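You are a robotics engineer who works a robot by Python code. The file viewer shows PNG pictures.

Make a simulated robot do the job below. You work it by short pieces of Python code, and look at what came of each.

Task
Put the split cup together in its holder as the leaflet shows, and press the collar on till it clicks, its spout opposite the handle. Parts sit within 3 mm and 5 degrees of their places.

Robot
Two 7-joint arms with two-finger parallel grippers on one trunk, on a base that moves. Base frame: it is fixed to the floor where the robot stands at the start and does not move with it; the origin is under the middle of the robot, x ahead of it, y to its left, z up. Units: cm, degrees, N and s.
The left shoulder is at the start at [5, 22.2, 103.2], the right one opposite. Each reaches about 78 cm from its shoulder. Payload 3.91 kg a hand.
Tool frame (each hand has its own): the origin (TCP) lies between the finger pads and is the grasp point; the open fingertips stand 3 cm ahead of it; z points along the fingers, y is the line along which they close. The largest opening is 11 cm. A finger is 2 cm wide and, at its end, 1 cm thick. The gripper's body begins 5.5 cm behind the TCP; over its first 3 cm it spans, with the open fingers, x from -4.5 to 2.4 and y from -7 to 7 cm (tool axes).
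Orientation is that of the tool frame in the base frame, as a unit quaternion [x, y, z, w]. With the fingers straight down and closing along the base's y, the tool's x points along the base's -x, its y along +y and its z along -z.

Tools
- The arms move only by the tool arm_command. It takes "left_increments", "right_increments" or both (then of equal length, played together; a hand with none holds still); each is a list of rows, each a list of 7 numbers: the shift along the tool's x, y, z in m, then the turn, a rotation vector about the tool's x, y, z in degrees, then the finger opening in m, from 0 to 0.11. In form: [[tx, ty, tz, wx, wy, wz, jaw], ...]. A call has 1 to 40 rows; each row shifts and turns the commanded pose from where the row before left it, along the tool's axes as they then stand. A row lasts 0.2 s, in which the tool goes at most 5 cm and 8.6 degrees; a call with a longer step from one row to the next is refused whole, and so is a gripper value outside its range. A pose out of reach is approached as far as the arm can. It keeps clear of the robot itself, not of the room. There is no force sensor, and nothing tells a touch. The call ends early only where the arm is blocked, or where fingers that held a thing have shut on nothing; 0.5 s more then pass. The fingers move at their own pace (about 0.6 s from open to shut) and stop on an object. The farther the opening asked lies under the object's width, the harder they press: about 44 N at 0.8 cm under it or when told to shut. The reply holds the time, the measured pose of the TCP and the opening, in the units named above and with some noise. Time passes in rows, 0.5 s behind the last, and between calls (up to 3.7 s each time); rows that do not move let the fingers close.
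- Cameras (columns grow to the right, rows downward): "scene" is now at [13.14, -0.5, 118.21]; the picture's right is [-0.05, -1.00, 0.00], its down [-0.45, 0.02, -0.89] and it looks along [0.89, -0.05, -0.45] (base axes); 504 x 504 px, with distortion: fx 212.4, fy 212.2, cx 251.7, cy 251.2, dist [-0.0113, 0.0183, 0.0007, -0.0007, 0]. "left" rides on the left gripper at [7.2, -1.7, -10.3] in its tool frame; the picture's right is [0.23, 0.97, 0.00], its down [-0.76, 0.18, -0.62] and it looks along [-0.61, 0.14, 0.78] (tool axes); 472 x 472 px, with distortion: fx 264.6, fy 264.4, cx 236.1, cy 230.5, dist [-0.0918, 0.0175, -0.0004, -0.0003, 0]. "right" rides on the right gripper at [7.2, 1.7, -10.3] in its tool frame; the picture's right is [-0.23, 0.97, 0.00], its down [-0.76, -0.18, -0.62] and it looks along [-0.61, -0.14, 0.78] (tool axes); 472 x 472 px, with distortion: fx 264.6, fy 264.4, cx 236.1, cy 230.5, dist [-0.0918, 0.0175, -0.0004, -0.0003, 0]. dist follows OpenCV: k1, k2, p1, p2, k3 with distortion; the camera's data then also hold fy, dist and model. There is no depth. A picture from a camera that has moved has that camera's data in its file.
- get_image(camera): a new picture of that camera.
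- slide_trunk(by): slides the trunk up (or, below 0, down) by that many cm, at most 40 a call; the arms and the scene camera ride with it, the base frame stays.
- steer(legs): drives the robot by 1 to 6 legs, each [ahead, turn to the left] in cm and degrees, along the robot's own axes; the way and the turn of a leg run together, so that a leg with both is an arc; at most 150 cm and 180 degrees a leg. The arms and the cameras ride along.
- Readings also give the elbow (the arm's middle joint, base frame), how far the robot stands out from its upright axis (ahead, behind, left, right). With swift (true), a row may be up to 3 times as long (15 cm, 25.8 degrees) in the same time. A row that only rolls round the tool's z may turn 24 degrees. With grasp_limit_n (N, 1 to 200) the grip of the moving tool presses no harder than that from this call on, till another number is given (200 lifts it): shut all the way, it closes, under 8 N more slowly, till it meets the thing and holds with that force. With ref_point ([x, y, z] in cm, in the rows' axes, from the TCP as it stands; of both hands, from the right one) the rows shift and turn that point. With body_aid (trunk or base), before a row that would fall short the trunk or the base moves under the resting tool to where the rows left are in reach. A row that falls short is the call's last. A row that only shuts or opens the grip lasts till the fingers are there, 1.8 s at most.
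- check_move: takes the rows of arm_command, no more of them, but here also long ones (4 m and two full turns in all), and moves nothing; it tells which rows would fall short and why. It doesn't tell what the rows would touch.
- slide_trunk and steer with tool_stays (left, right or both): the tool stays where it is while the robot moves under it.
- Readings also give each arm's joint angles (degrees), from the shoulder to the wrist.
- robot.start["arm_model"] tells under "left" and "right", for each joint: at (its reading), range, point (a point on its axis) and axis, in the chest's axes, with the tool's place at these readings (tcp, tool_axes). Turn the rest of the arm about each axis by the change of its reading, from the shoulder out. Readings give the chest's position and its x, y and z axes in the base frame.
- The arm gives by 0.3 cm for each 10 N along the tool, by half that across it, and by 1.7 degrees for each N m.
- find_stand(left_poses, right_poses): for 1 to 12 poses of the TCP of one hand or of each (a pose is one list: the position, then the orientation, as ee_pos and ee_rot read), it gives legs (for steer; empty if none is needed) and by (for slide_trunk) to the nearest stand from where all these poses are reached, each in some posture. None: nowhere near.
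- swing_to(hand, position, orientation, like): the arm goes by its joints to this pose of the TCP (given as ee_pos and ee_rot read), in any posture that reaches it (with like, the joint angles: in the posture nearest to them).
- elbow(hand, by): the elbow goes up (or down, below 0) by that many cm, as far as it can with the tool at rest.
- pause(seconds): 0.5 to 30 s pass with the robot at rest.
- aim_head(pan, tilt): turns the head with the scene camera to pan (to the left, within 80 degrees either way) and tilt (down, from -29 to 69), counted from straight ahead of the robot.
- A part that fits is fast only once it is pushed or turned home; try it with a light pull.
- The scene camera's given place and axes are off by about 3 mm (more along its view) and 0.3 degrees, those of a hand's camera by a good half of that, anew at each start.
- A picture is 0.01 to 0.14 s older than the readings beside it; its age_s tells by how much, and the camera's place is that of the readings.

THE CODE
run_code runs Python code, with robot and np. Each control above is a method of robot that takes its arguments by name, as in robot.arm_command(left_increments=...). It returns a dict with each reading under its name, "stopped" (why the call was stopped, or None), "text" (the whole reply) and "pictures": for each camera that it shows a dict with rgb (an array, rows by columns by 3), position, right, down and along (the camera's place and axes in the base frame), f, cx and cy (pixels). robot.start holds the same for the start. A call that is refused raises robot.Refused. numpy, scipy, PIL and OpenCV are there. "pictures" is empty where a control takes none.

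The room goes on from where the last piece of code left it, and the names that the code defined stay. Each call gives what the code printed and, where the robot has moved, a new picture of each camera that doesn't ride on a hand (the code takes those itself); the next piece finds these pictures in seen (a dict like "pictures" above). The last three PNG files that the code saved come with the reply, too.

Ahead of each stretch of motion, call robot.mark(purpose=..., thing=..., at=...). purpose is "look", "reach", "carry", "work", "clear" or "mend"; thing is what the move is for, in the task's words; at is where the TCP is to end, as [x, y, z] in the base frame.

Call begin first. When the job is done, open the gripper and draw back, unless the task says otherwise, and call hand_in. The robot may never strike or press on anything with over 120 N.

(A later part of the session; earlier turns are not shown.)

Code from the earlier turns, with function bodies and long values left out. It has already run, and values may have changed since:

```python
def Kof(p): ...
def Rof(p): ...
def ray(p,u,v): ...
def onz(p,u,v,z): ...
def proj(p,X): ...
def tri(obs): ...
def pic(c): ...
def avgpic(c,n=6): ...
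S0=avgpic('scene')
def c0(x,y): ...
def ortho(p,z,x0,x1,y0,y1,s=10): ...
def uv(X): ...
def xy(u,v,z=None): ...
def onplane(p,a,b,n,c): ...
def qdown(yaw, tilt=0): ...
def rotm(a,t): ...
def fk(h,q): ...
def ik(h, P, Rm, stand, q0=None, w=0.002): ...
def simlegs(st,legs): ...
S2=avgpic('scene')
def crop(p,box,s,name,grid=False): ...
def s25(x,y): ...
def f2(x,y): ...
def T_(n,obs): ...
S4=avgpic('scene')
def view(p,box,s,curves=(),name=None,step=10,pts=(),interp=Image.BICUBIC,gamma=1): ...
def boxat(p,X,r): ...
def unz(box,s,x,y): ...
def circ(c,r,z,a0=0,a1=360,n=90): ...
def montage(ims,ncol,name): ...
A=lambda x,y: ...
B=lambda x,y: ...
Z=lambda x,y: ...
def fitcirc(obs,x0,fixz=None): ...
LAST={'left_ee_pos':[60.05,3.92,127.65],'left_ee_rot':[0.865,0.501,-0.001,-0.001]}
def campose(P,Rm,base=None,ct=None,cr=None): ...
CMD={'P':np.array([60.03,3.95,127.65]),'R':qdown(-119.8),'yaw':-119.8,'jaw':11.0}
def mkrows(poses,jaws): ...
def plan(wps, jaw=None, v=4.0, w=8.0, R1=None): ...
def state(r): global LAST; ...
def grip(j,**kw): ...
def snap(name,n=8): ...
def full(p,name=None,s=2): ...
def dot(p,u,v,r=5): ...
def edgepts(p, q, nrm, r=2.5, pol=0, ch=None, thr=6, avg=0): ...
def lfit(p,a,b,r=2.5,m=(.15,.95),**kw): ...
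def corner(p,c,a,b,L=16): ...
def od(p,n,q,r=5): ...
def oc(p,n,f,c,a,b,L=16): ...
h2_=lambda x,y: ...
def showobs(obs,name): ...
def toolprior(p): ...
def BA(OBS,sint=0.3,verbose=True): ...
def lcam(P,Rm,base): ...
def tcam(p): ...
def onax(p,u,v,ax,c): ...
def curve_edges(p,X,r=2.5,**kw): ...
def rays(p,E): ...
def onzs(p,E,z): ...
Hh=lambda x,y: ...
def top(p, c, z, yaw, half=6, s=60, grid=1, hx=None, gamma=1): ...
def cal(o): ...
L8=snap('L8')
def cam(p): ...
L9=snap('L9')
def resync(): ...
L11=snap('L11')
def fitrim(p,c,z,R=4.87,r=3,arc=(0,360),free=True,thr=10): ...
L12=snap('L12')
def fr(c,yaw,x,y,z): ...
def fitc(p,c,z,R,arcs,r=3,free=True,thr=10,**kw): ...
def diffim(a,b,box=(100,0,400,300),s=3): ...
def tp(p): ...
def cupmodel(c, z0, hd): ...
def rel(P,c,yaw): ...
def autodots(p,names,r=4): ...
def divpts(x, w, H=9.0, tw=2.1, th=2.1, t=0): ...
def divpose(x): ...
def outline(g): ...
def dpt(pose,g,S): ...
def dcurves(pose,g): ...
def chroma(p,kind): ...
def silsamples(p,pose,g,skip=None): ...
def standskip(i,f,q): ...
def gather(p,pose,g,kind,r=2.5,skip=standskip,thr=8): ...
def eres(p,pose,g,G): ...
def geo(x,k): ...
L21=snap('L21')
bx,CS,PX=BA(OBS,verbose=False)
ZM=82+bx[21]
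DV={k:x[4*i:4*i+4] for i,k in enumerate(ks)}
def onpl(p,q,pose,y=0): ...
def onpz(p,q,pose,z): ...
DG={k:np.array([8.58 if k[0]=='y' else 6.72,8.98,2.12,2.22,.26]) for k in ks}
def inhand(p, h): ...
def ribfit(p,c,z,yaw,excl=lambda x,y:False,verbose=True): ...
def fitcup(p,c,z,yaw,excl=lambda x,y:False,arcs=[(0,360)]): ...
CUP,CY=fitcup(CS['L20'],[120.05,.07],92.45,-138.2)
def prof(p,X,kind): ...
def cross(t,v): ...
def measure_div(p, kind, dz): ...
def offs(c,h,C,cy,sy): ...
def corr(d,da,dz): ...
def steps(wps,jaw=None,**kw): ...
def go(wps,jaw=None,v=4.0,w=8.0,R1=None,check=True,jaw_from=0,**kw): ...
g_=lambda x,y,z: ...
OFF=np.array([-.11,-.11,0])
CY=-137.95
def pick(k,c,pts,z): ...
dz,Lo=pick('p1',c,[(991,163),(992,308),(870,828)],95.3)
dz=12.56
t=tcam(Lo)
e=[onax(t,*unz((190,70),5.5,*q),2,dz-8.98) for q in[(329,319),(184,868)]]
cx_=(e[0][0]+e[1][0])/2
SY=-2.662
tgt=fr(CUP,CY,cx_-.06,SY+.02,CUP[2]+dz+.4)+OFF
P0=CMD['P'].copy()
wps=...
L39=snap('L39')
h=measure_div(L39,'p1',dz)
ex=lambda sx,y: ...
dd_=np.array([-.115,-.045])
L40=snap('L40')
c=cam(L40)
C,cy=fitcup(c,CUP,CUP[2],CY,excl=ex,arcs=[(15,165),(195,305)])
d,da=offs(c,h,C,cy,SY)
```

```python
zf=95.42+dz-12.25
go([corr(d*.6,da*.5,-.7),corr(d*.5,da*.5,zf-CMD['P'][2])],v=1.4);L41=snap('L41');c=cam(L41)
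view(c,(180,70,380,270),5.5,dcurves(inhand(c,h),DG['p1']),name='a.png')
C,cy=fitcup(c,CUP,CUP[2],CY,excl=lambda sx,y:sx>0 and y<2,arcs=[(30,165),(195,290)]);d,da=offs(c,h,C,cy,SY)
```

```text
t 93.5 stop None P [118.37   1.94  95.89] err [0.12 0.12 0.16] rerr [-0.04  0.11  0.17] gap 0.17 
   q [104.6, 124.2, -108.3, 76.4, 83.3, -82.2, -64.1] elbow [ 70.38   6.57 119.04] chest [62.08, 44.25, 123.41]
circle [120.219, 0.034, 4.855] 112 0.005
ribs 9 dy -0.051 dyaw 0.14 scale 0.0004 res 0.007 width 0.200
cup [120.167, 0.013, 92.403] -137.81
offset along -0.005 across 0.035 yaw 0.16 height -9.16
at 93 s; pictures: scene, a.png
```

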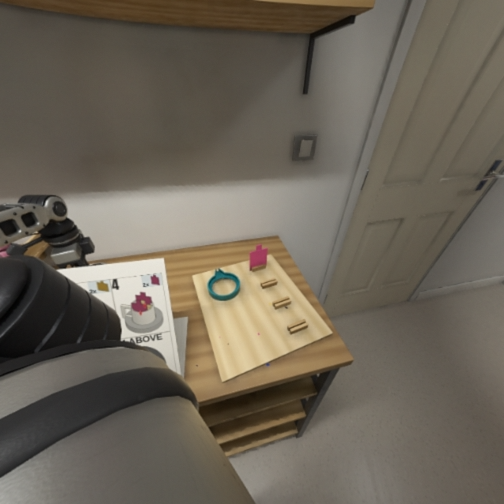

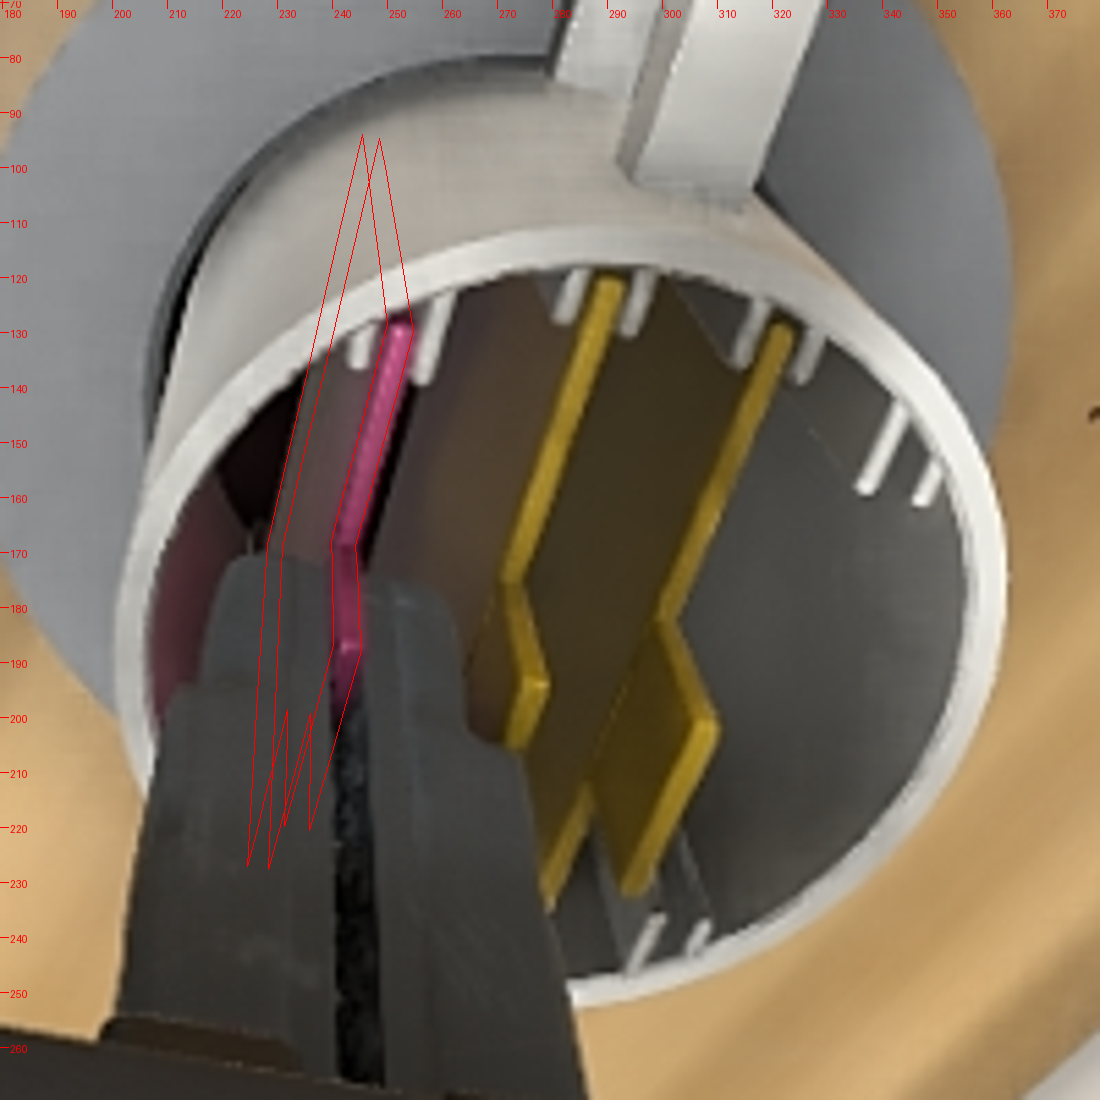

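```python
robot.mark(purpose='clear',thing='the first pink divider',at=[118.2,1.9,101])
steps([corr([0,.14],0,.1)],jaw=0.6);L42=snap('L42')
montage([view(L42,(200,90,300,220),6),diffim(L41,L42,(200,90,300,220),6)],2,'a.png')
assert LAST['left_finger_gap']>0.42
P0=CMD['P'].copy()
robot.mark(purpose='reach',thing='the second pink divider',at=[75.1,-25.4,95.3])
go([(P0+[0,0,4.5],CMD['yaw']),(xy(60,35.3,102.5),-139),(xy(24,38,102.5),-142),((75.04,-25.52,99.3),-142.0)],jaw=2.5,jaw_from=3,v=4.5);L43=snap('L43');c=cam(L43)
montage([view(c,(190,60,300,240),6,dcurves(divpose(DV['p2']),DG['p2'])),view(c,(190,60,300,240),6)],2,'b.png');print(c['tP'])
```

```text
t 94.1 stop None P [118.09   1.97  95.88] err [-0.06  0.05  0.05] rerr [-0.15  0.07  0.17] gap 0.54 
   q [104.4, 124.5, -108.1, 77.0, 83.3, -82.2, -63.8] elbow [ 70.61   6.31 119.12] chest [62.11, 44.21, 123.4]
t 97.4 stop None P [ 75.08 -25.44  99.17] err [ 0.04  0.08 -0.13] rerr [ 0.22  0.07 -0.17] gap 2.51 
   q [90.9, 49.9, -104.7, 50.6, 99.7, -79.8, -22.5] elbow [ 38.63  21.59 123.11] chest [62.08, 44.15, 123.31]
[ 75.08 -25.43  99.21]
at 97 s; pictures: scene, a.png, b.png
```

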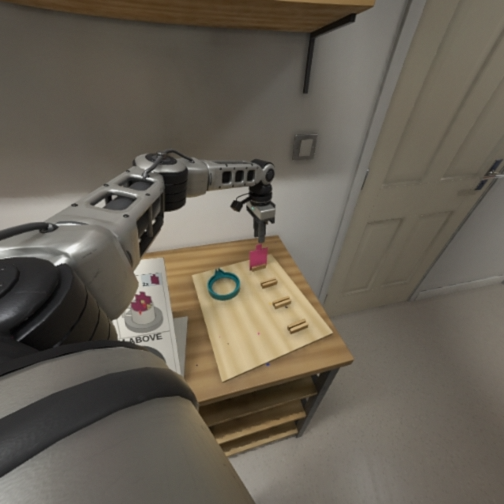

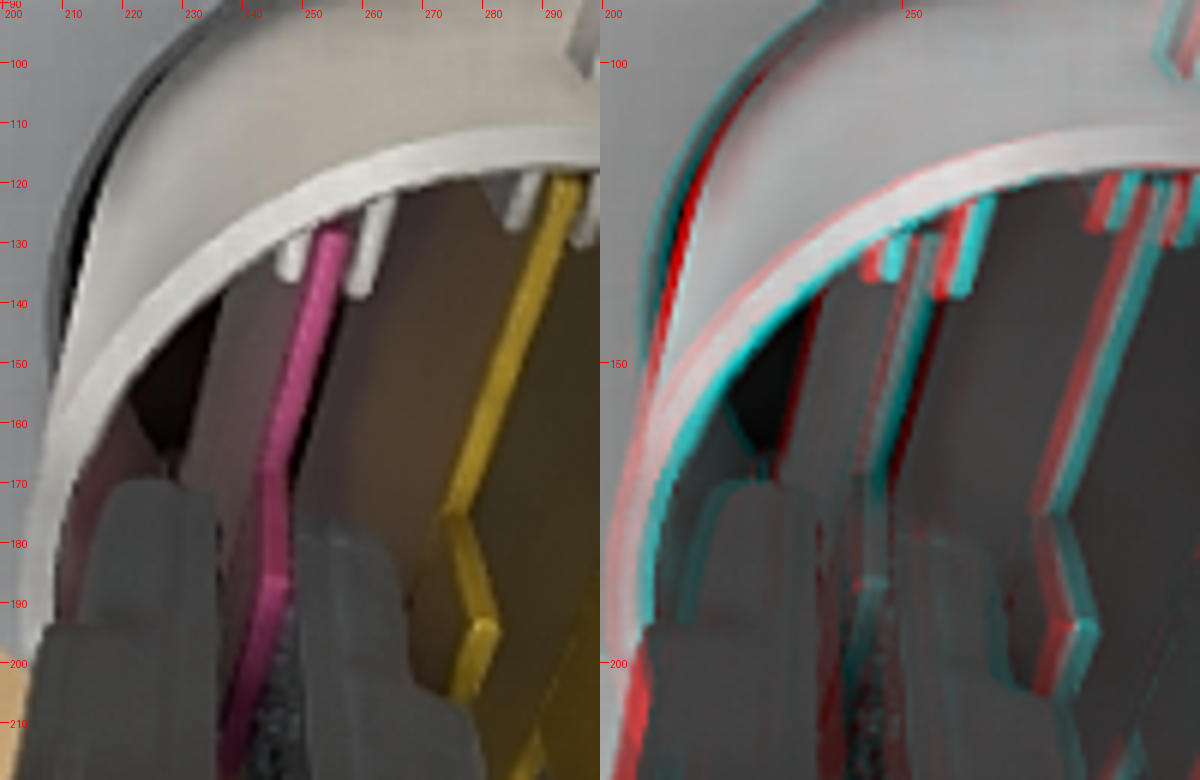

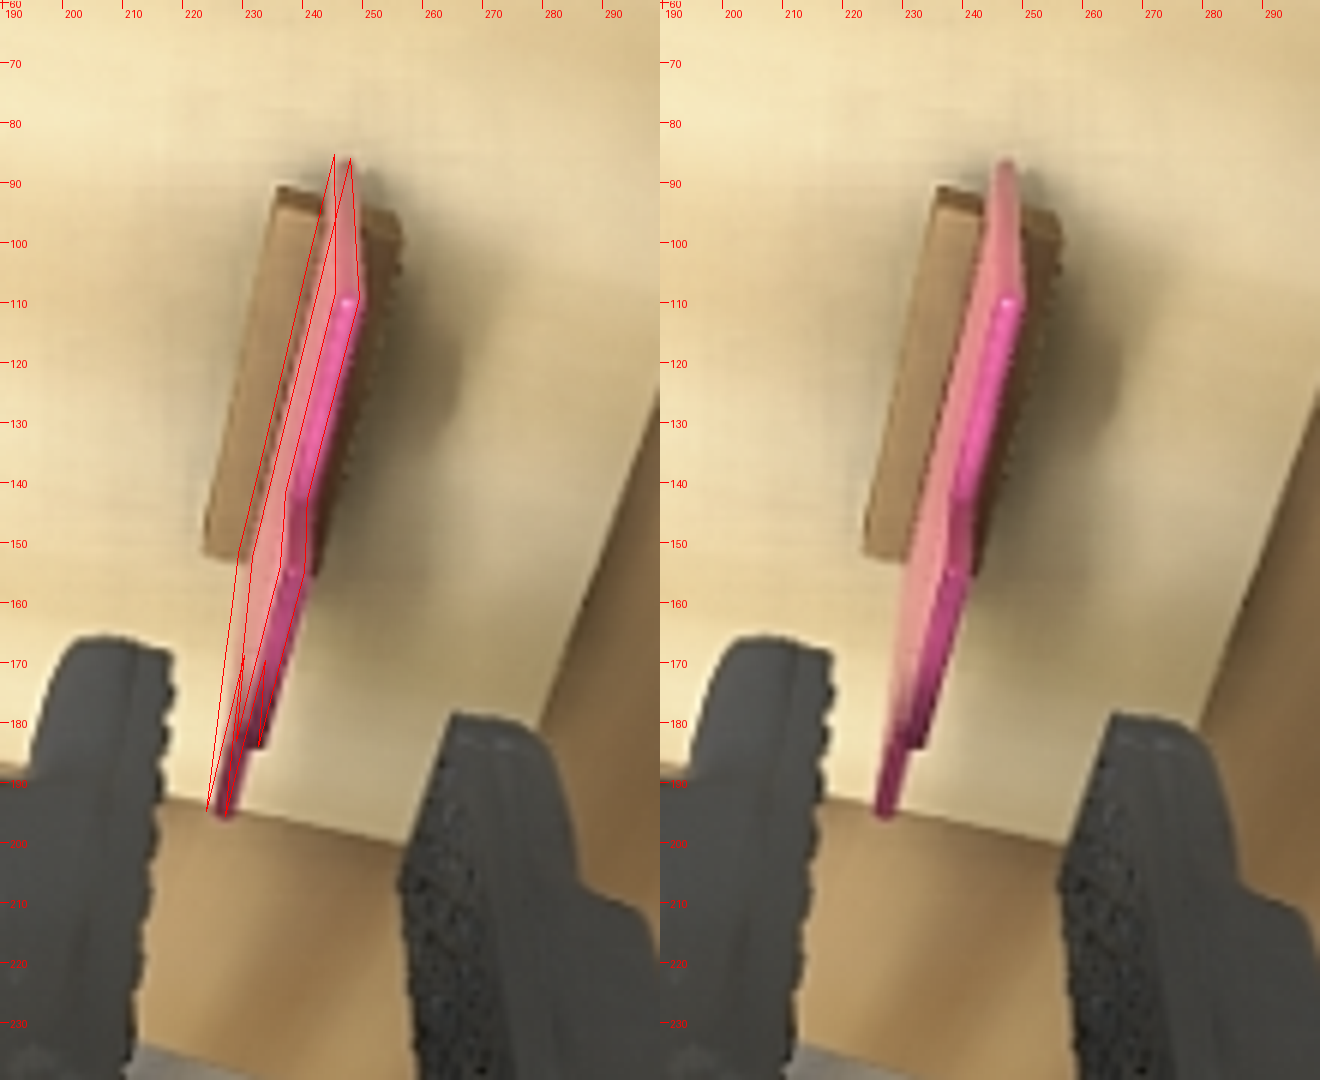

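```python
dz,Lo=pick('p2',c,[(1006,158),(1009,296),(883,821)],95.3)
```

```text
6.804409244124662 38.40614575619331 [ 75.03 -25.32  91.58] [ 75.17 -25.52] [-0.01 -0.25]
[ 75.18 -25.51  95.3 ] [ 75.14 -25.58  95.3 ]
t 98.2 stop None P [ 75.2  -25.65  95.28] err [ 0.06 -0.07 -0.02] rerr [-0.04  0.11 -0.13] gap 2.06 
   q [85.7, 48.5, -103.8, 48.0, 99.3, -75.4, -23.1] elbow [ 37.65  21.09 121.13] chest [62.09, 44.15, 123.31]
t 98.7 stop None P [ 75.19 -25.62  95.27] err [ 0.05 -0.04 -0.03] rerr [-0.04  0.11 -0.13] gap 0.16 
   q [85.6, 48.5, -103.8, 47.9, 99.4, -75.5, -23.2] elbow [ 37.65  21.09 121.13] chest [62.08, 44.15, 123.31]
12.657613099432183
at 99 s; pictures: scene, a.png
```

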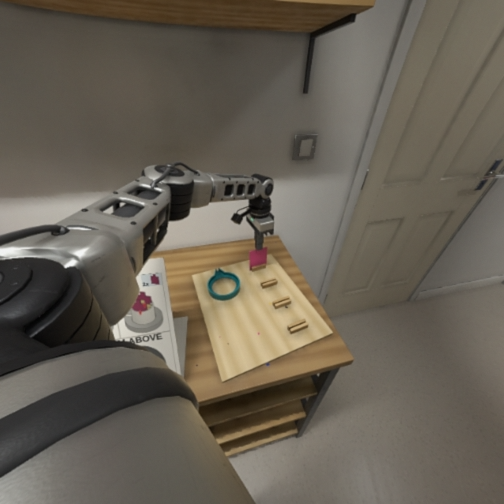

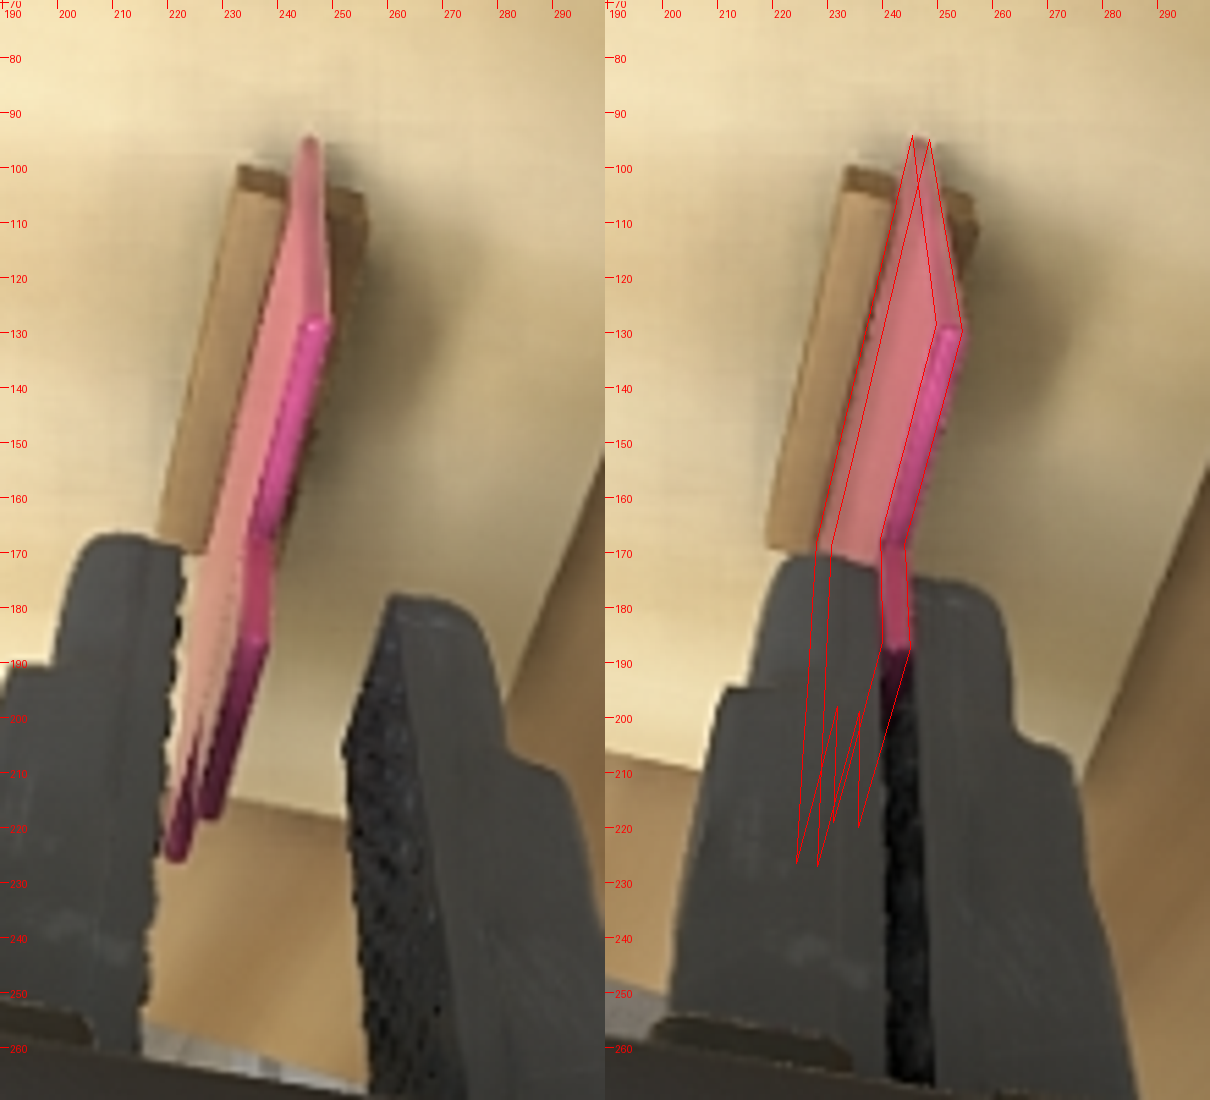

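```python
t=tcam(Lo);e=[onax(t,*unz((190,70),5.5,*q),2,dz-8.98) for q in[(316,318),(175,864)]];cx_=(e[0][0]+e[1][0])/2;print(e,cx_)
SY=2.662;CUP=np.array([120.14,0.0,92.5]);CY=-137.65
robot.mark(purpose='carry',thing='the second pink divider into its slot',at=[float(a) for a in fr(CUP,CY,0,SY,95.8)])
tgt=fr(CUP,CY,cx_,SY-.01,CUP[2]+dz+.4)+[-.08,-.11,0]
P0=CMD['P'].copy()
wps=[(P0+[0,0,4],CMD['yaw']),(xy(25,38.5,105),-141),(xy(42,40,108),-139.5),(xy(58,41.2,108.3),-138),(fr(tgt,CY,1.5,0,107.5),CY+.1),(tgt,CY+.1)]
go(wps,v=4.2);L46=snap('L46');c=cam(L46)
h=measure_div(L46,'p2',dz)
ex=lambda sx,y:(y>1 and sx>0) or (y>2.5)
C,cy=fitcup(c,CUP,CUP[2],CY,excl=ex,arcs=[(120,165),(195,370)])
h[0]=(h[0]+cx_)/2;d,da=offs(c,h,C,cy,SY)
top(c,C,C[2],cy,5.5,100).save('b.png')
```

```text
[array([ 3.39, -0.29,  3.68]), array([-3.42, -0.33,  3.68])] -0.01605989174527167
t 102.4 stop None P [121.93  -1.79 105.65] err [0.07 0.27 0.09] rerr [0.11 0.04 0.25] gap 0.16 
   q [111.4, 113.0, -91.7, 59.1, 73.4, -101.1, -73.4] elbow [ 66.99  11.44 119.71] chest [62.08, 44.14, 123.35]
in hand: bottom y 0.007 yaw 0.03 near-bottom dx -0.035 | top y 0.025 near-top dx 0.010
circle [120.182, -0.037, 4.906] 108 0.008
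ribs 12 dy -0.022 dyaw -0.06 scale 0.0020 res 0.010 width 0.210
cup [120.187, -0.007, 92.578] -137.71
offset along 0.061 across -0.101 yaw 0.04 height 0.40
at 102 s; pictures: scene, b.png
```

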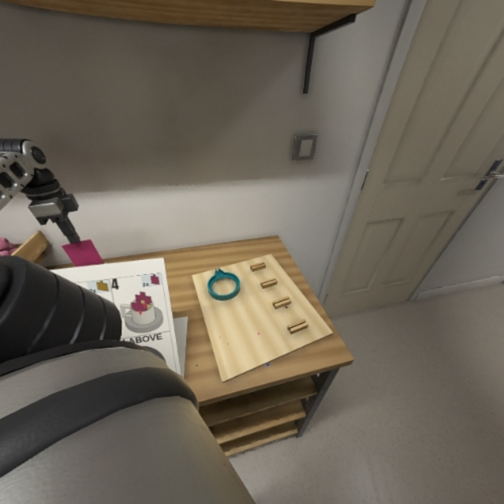

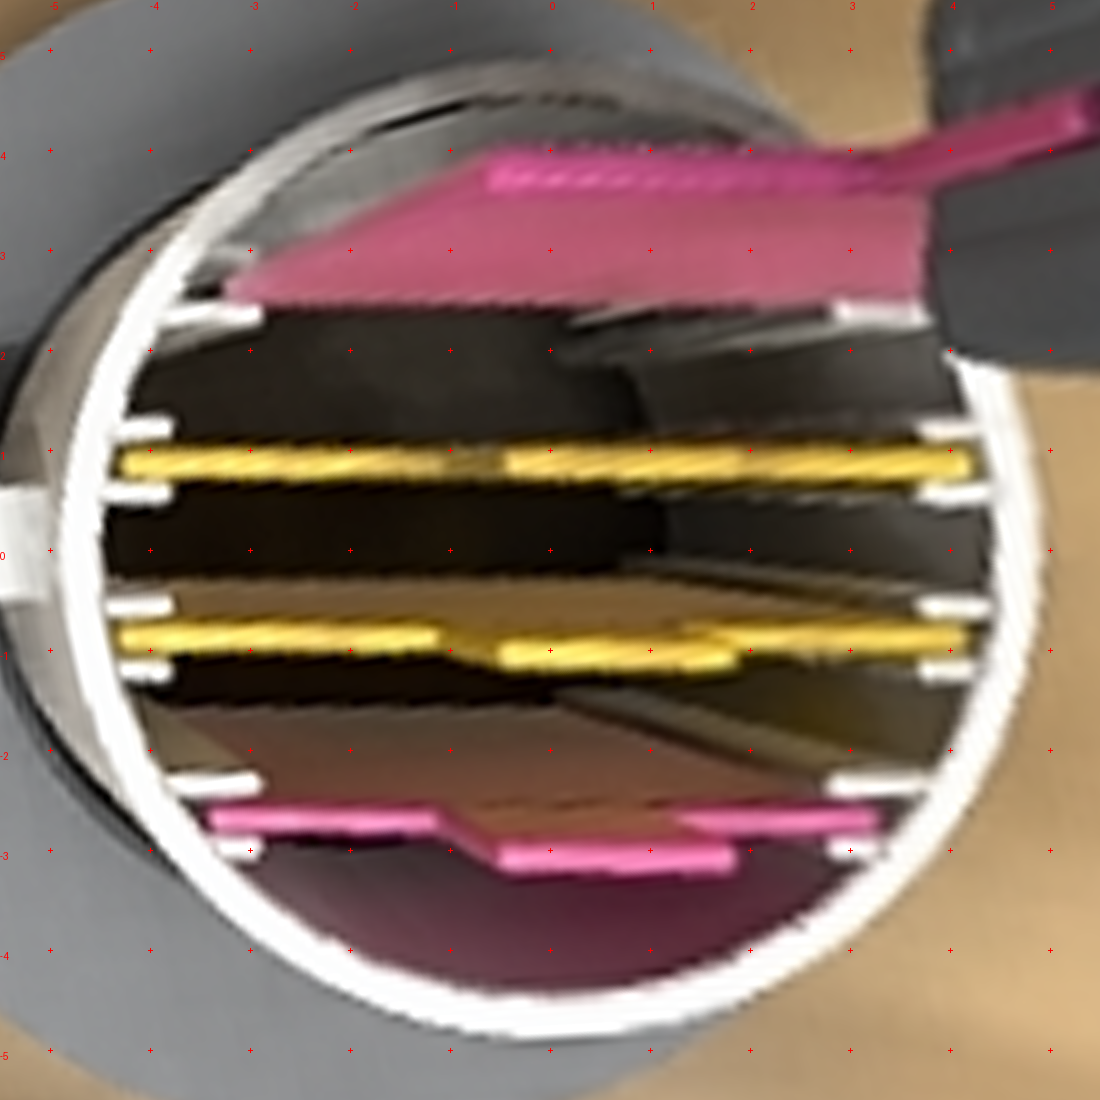

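```python
r=robot.elbow(hand='left',by=5);state(r)
L47=snap('L47');c=cam(L47)
C,cy=fitcup(c,CUP,CUP[2],CY,excl=ex,arcs=[(120,165),(195,370)]);measure_div(L47,'p2',dz)
d,da=offs(c,h,C,cy,SY)
top(c,C,C[2],cy,5.5,80).save('b.png');print(r['text'][-300:])
```

```text
t 103.6 stop None P [121.92  -1.8  105.67] err [0.06 0.26 0.11] rerr [0.11 0.04 0.25] gap 0.16 
   q [85.0, 113.2, -86.2, 59.0, 92.1, -90.5, -72.0] elbow [ 67.81  11.06 124.58] chest [62.11, 44.16, 123.33]
circle [120.18, -0.042, 4.908] 107 0.008
ribs 12 dy -0.022 dyaw -0.14 scale -0.0003 res 0.009 width 0.210
cup [120.187, -0.01, 92.584] -137.79
in hand: bottom y 0.008 yaw 0.03 near-bottom dx -0.045 | top y 0.028 near-top dx 0.010
offset along 0.070 across -0.102 yaw 0.14 height 0.41
elbow: [12.46, 42.87, 129.58]
trunk travel left (down, up): [-47.5, 0.8]
robot x, y, heading: [62.09, 44.23, -119.8]
stands out: [40.3, 29.3, 80.9, 49.4]
chest position: [62.11, 44.16, 123.33]
chest axes: [[-0.4956, -0.8686, 0.0], [0.8686, -0.4956, 0.0], [0.0, 0.0, 1.0]]
head pan, tilt: [44.9, 38.0]
at 104 s; pictures: scene, b.png
```

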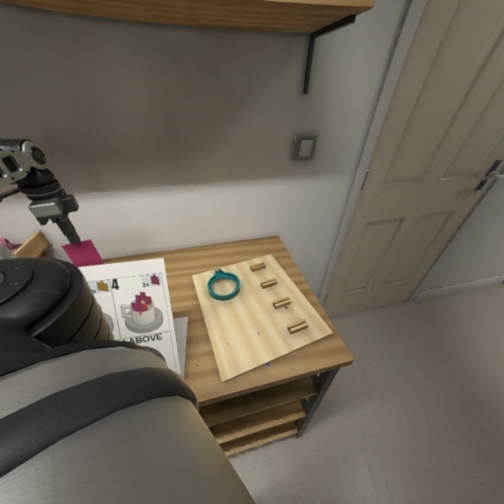

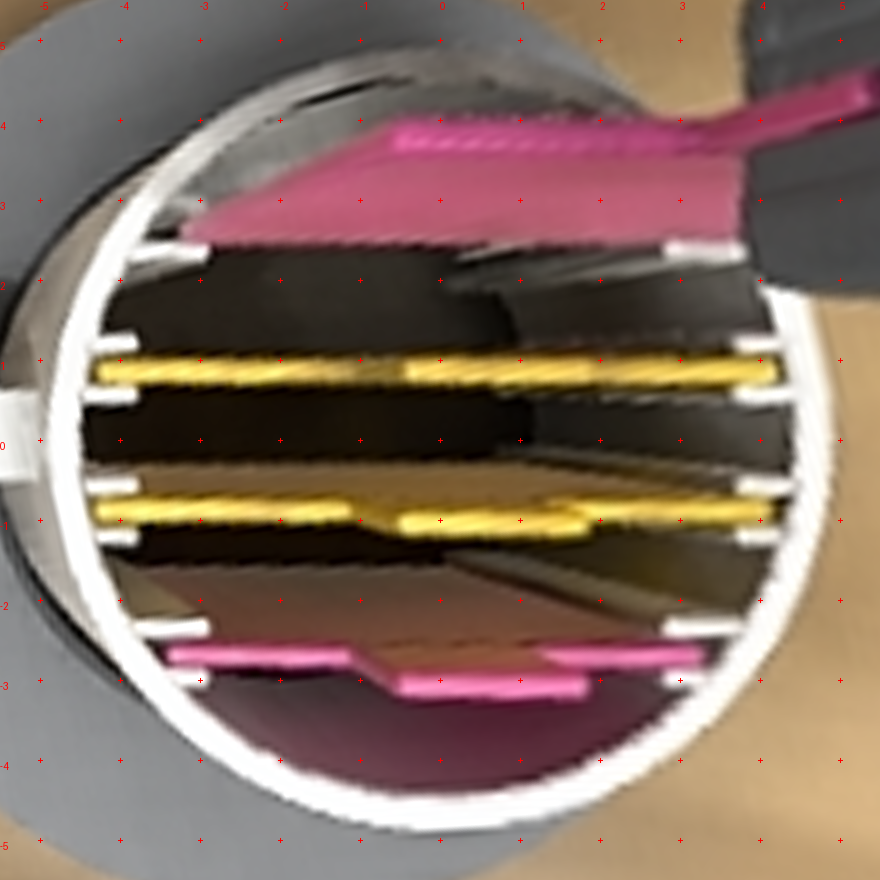

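```python
dd_=d*.75
steps([corr(dd_,0,-.08),corr(dd_,0,-.22),corr(dd_,0,-.52),corr(dd_,0,-.8)]);L48=snap('L48');c=cam(L48)
C,cy=fitcup(c,CUP,CUP[2],CY,excl=ex,arcs=[(120,165),(195,370)])
measure_div(L48,'p2',dz);d,da=offs(c,h,C,cy,SY)
top(c,C,C[2],cy,5.5,80).save('b.png')
```

```text
t 104.6 stop None P [121.96  -2.08 104.78] err [0.01 0.   0.02] rerr [0.11 0.04 0.25] gap 0.16 
   q [85.6, 113.0, -88.1, 58.7, 92.6, -89.1, -72.3] elbow [ 67.53  11.33 124.27] chest [62.12, 44.15, 123.33]
circle [120.206, -0.047, 4.887] 106 0.006
ribs 12 dy -0.019 dyaw -0.10 scale 0.0023 res 0.009 width 0.205
cup [120.19, -0.035, 92.488] -137.75
in hand: bottom y 0.012 yaw 0.04 near-bottom dx -0.031 | top y 0.027 near-top dx 0.010
offset along 0.026 across -0.004 yaw 0.06 height -0.39
at 105 s; pictures: scene, b.png
```

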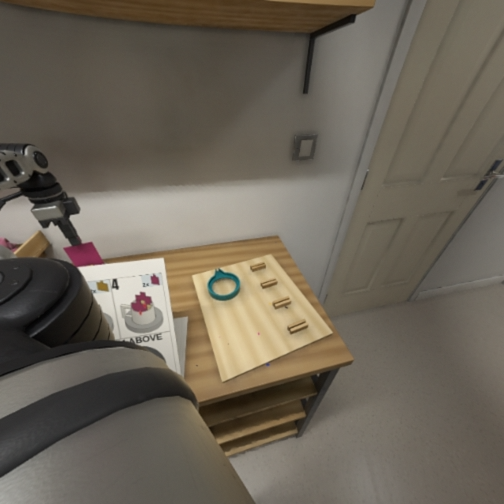

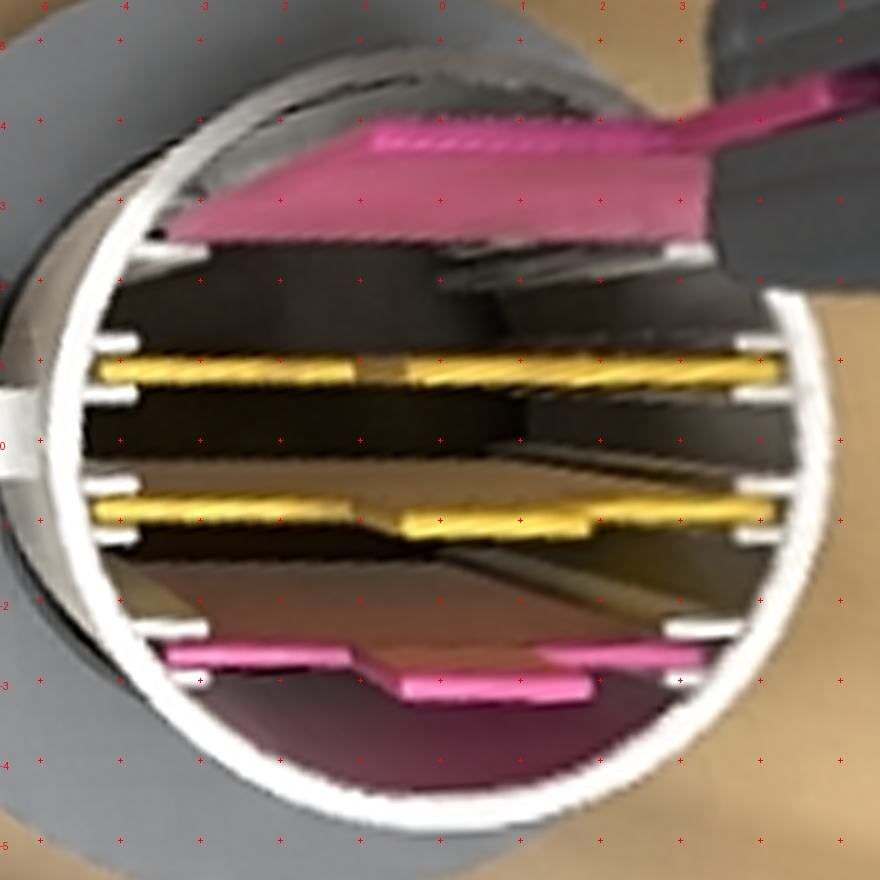

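```python
zf=95.42+dz-12.25
go([corr(d*.5,0,zf-CMD['P'][2])],v=1.5);L49=snap('L49');c=cam(L49)
view(c,(100,70,300,270),5,dcurves(inhand(c,h),DG['p2']),name='a.png')
C,cy=fitcup(c,CUP,CUP[2],CY,excl=lambda sx,y:y>0,arcs=[(100,165),(195,340)]);d,da=offs(c,h,C,cy,SY)
montage([view(L8,(0,0,135,140),5),view(L12,(0,20,135,160),5),view(L11,(270,155,365,250),7),view(L9,(0,0,180,187),3.7)],2,'b.png')
montage([view(S2,(368,245,432,290),10),view(S0,(252,228,302,263),13),view(L21,(280,0,420,60),4.6),view(S4,(200,260,250,305),10)],2,'c.png')
```

```text
t 106.4 stop None P [122.08  -1.99  95.95] err [0.12 0.08 0.12] rerr [0.11 0.04 0.25] gap 0.16 
   q [91.3, 110.2, -110.3, 55.5, 100.7, -74.2, -74.0] elbow [ 66.84  12.39 122.15] chest [62.1, 44.17, 123.33]
circle [120.224, 0.009, 4.869] 103 0.006
ribs 8 dy -0.007 dyaw -0.08 scale -0.0008 res 0.003 width 0.210
cup [120.193, -0.005, 92.439] -137.73
offset along -0.022 across 0.016 yaw 0.01 height -9.19
at 106 s; pictures: scene, a.png, b.png, c.png
```

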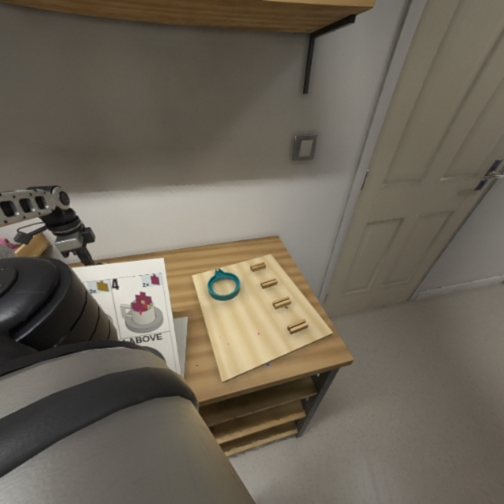

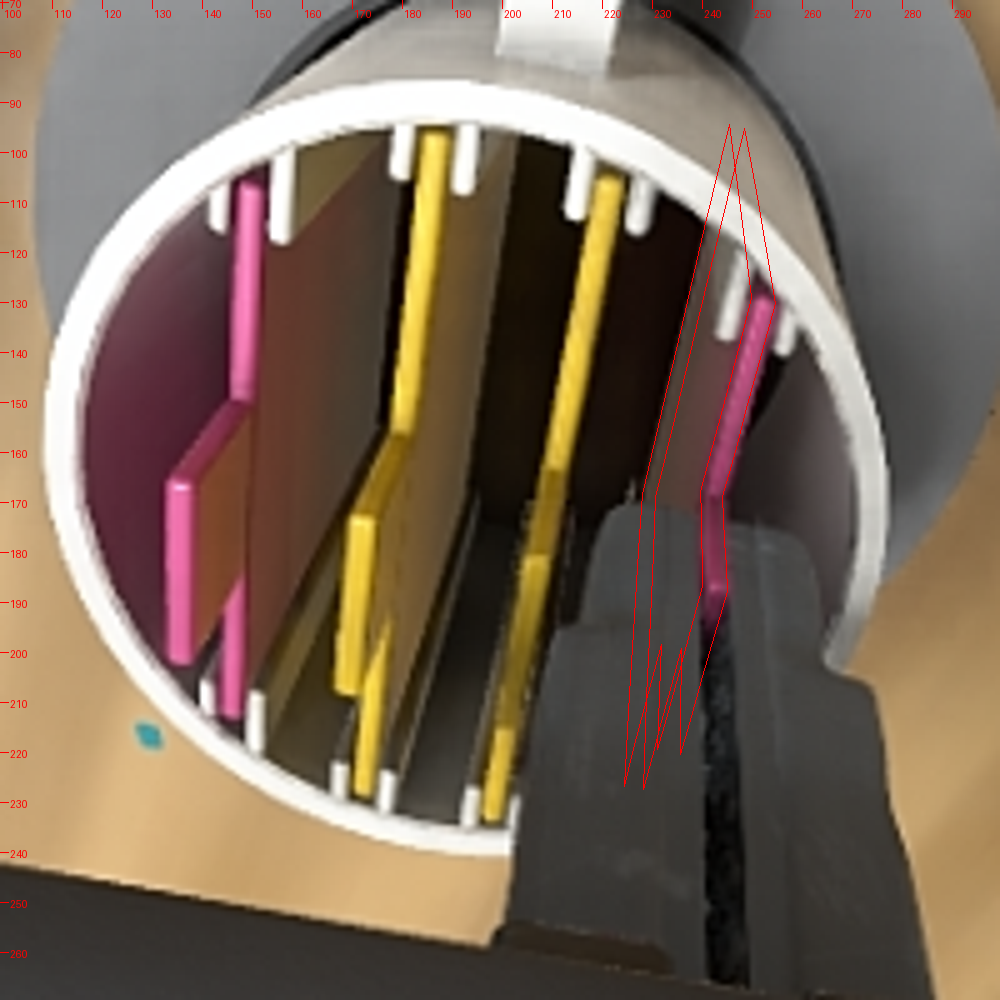

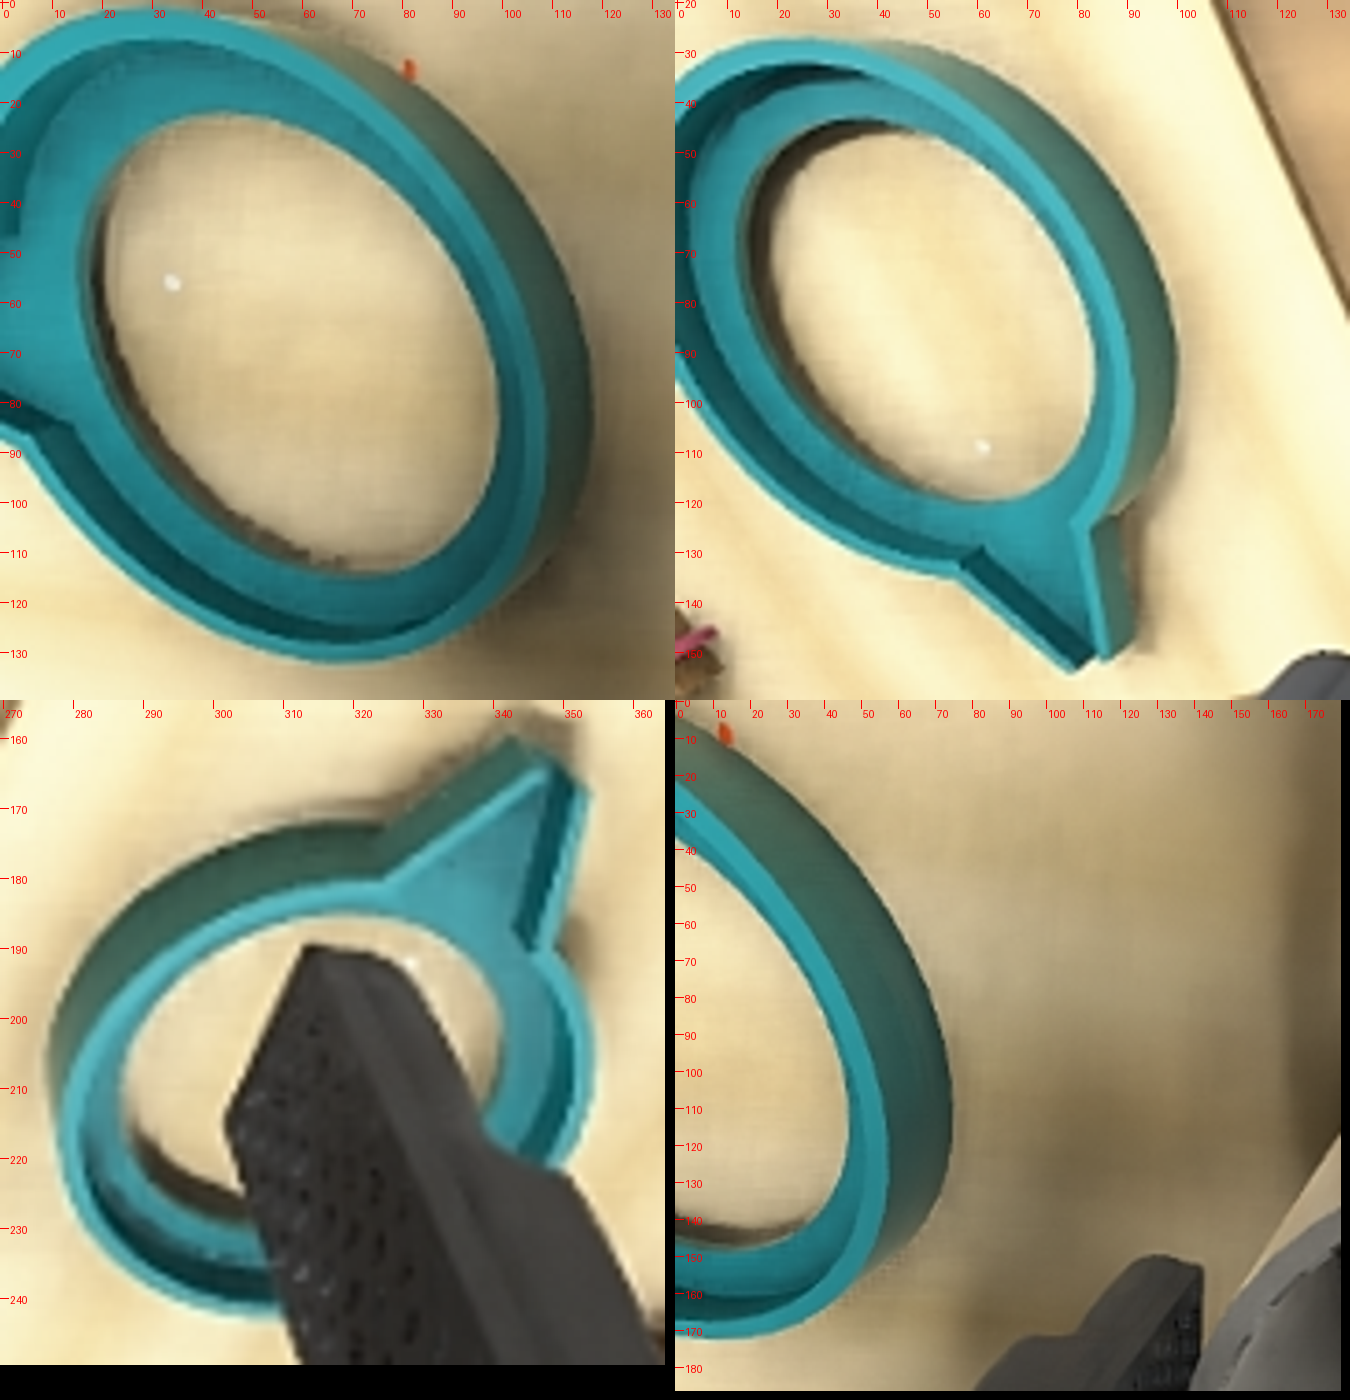

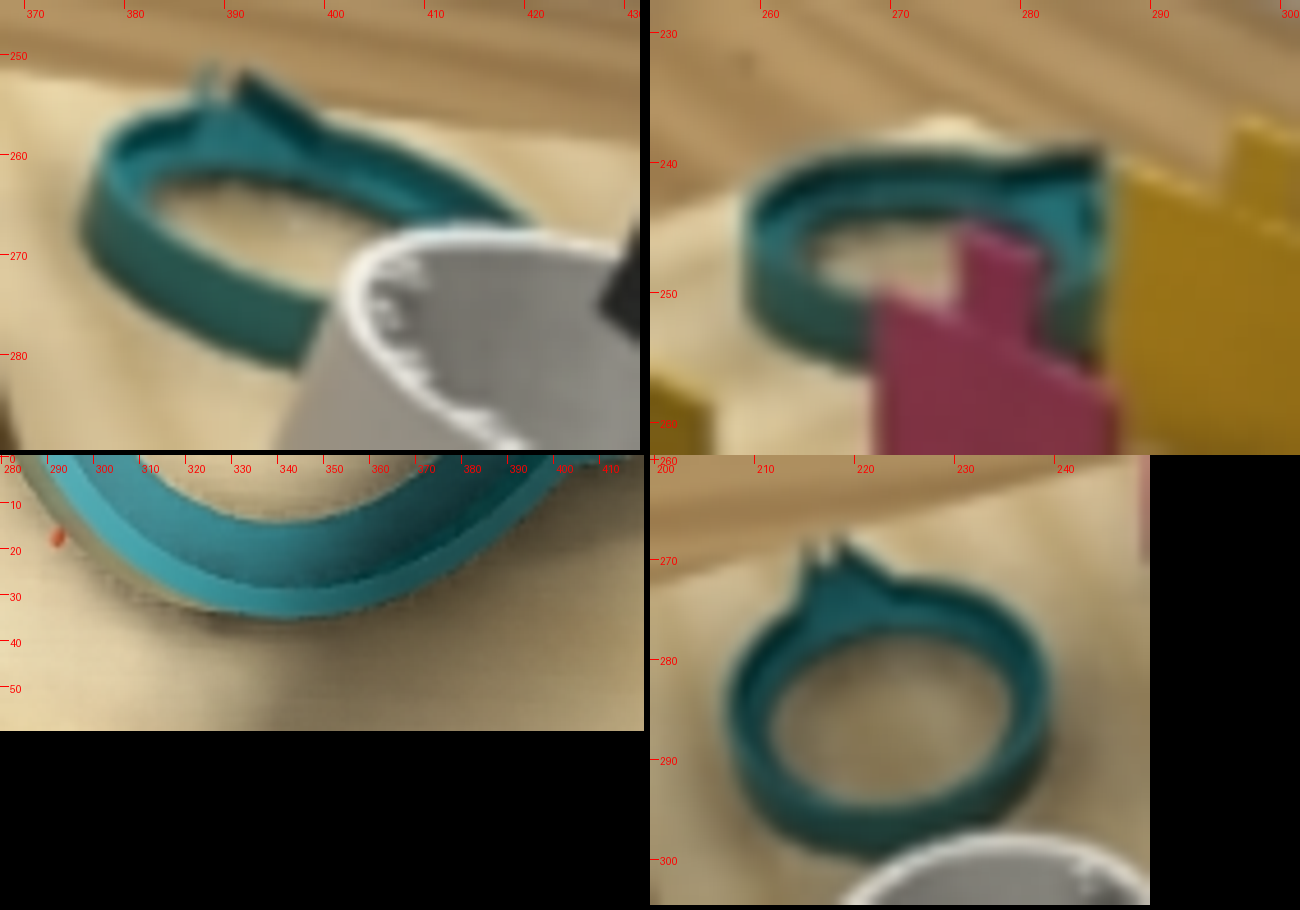

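```python
a8=lambda x,y:(CS['L8'],*unz((0,0),5,x,y));a12=lambda x,y:(CS['L12'],*unz((0,20),5,x-675,y));a11=lambda x,y:(CS['L11'],*unz((270,155),7,x,y-700));a21=lambda x,y:(CS['L21'],*unz((280,0),4.6,x,y-455));a4=lambda x,y:cal(A(x,y))
outer=[a8(*q) for q in [(140,8),(340,95),(480,245),(547,420),(340,663),(120,568)]]+[a12(*q) for q in [(810,38),(1000,130),(1133,395),(920,573),(760,476)]]+[a11(*q) for q in [(595,1060),(340,880),(240,1316),(100,1240)]]+[a21(*q) for q in [(280,618),(480,535)]]+[a4(*q) for q in [(860,1206),(1162,915)]]
xo,e=fitcirc(outer,[85,-12,5.3,85]);print(xo,e)
inner=[a8(*q) for q in [(225,113),(400,200),(498,400),(370,576),(78,265),(200,503)]]+[a12(*q) for q in [(870,118),(1020,200),(1095,380),(990,501),(738,240)]]+[a11(*q) for q in [(340,916),(502,1030),(124,1100),(190,980)]]+[a21(280,521)]+[a4(*q) for q in [(940,787),(1068,910),(860,1125),(733,1000)]]
xi,e=fitcirc(inner,[85,-12,4,84]);print(xi,e)
bot=[a8(*q) for q in [(400,80),(530,220),(595,400)]]+[a12(*q) for q in [(1000,80),(1120,205),(1178,370)]]+[a11(*q) for q in [(340,821),(150,878),(50,1020)]]+[a4(*q) for q in [(657,980),(760,790),(920,710)]]
xb,e=fitcirc(bot,[85,-12,5.3,0],ZM);print(xb,e)
sA=T_('spout a',[a12(1075,672),a11(590,790),a4(1112,1192)]);sB=T_('spout b',[a12(1107,660),a11(543,768),a4(1145,1162)])
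m=(sA+sB)[:2]/2-xo[:2];SD=np.degrees(np.arctan2(m[1],m[0]));print(SD,np.linalg.norm(m))
montage([top(CS[v],xo,xo[3],SD,6,45,hx=(-6,9)) for v in ['L4','L8','L11','L12']],2,'a.png')
```

```text
[ 83.83 -12.91   5.35  85.04] [ 0.06 -0.19 -0.12  0.11  0.   -0.05  0.06 -0.    0.01  0.01 -0.16  0.08  0.02  0.11 -0.06  0.12 -0.09  0.13 -0.04]
[ 83.73 -12.92   3.94  83.75] [ 0.01 -0.06  0.03  0.11  0.06 -0.11  0.05  0.06  0.09  0.03 -0.02  0.01  0.02 -0.05 -0.14  0.03  0.02 -0.06 -0.01 -0.06]
[ 83.83 -12.94   5.34   0.  ] [-0.02 -0.04  0.15  0.01 -0.13 -0.01 -0.03  0.1   0.05  0.04 -0.13  0.  ]
spout a [ 88.33 -19.52  84.98] [29.71 39.17 84.98] [-0.2  0.3 -0.9 -0.1 -0.1  0.3]
spout b [ 89.11 -18.91  84.95] [30.68 39.   84.95] [ 0.   0.4 -0.5  0.1 -0.1  0.1]
-52.20436298197613 7.979187563627029
at 106 s; pictures: a.png
```

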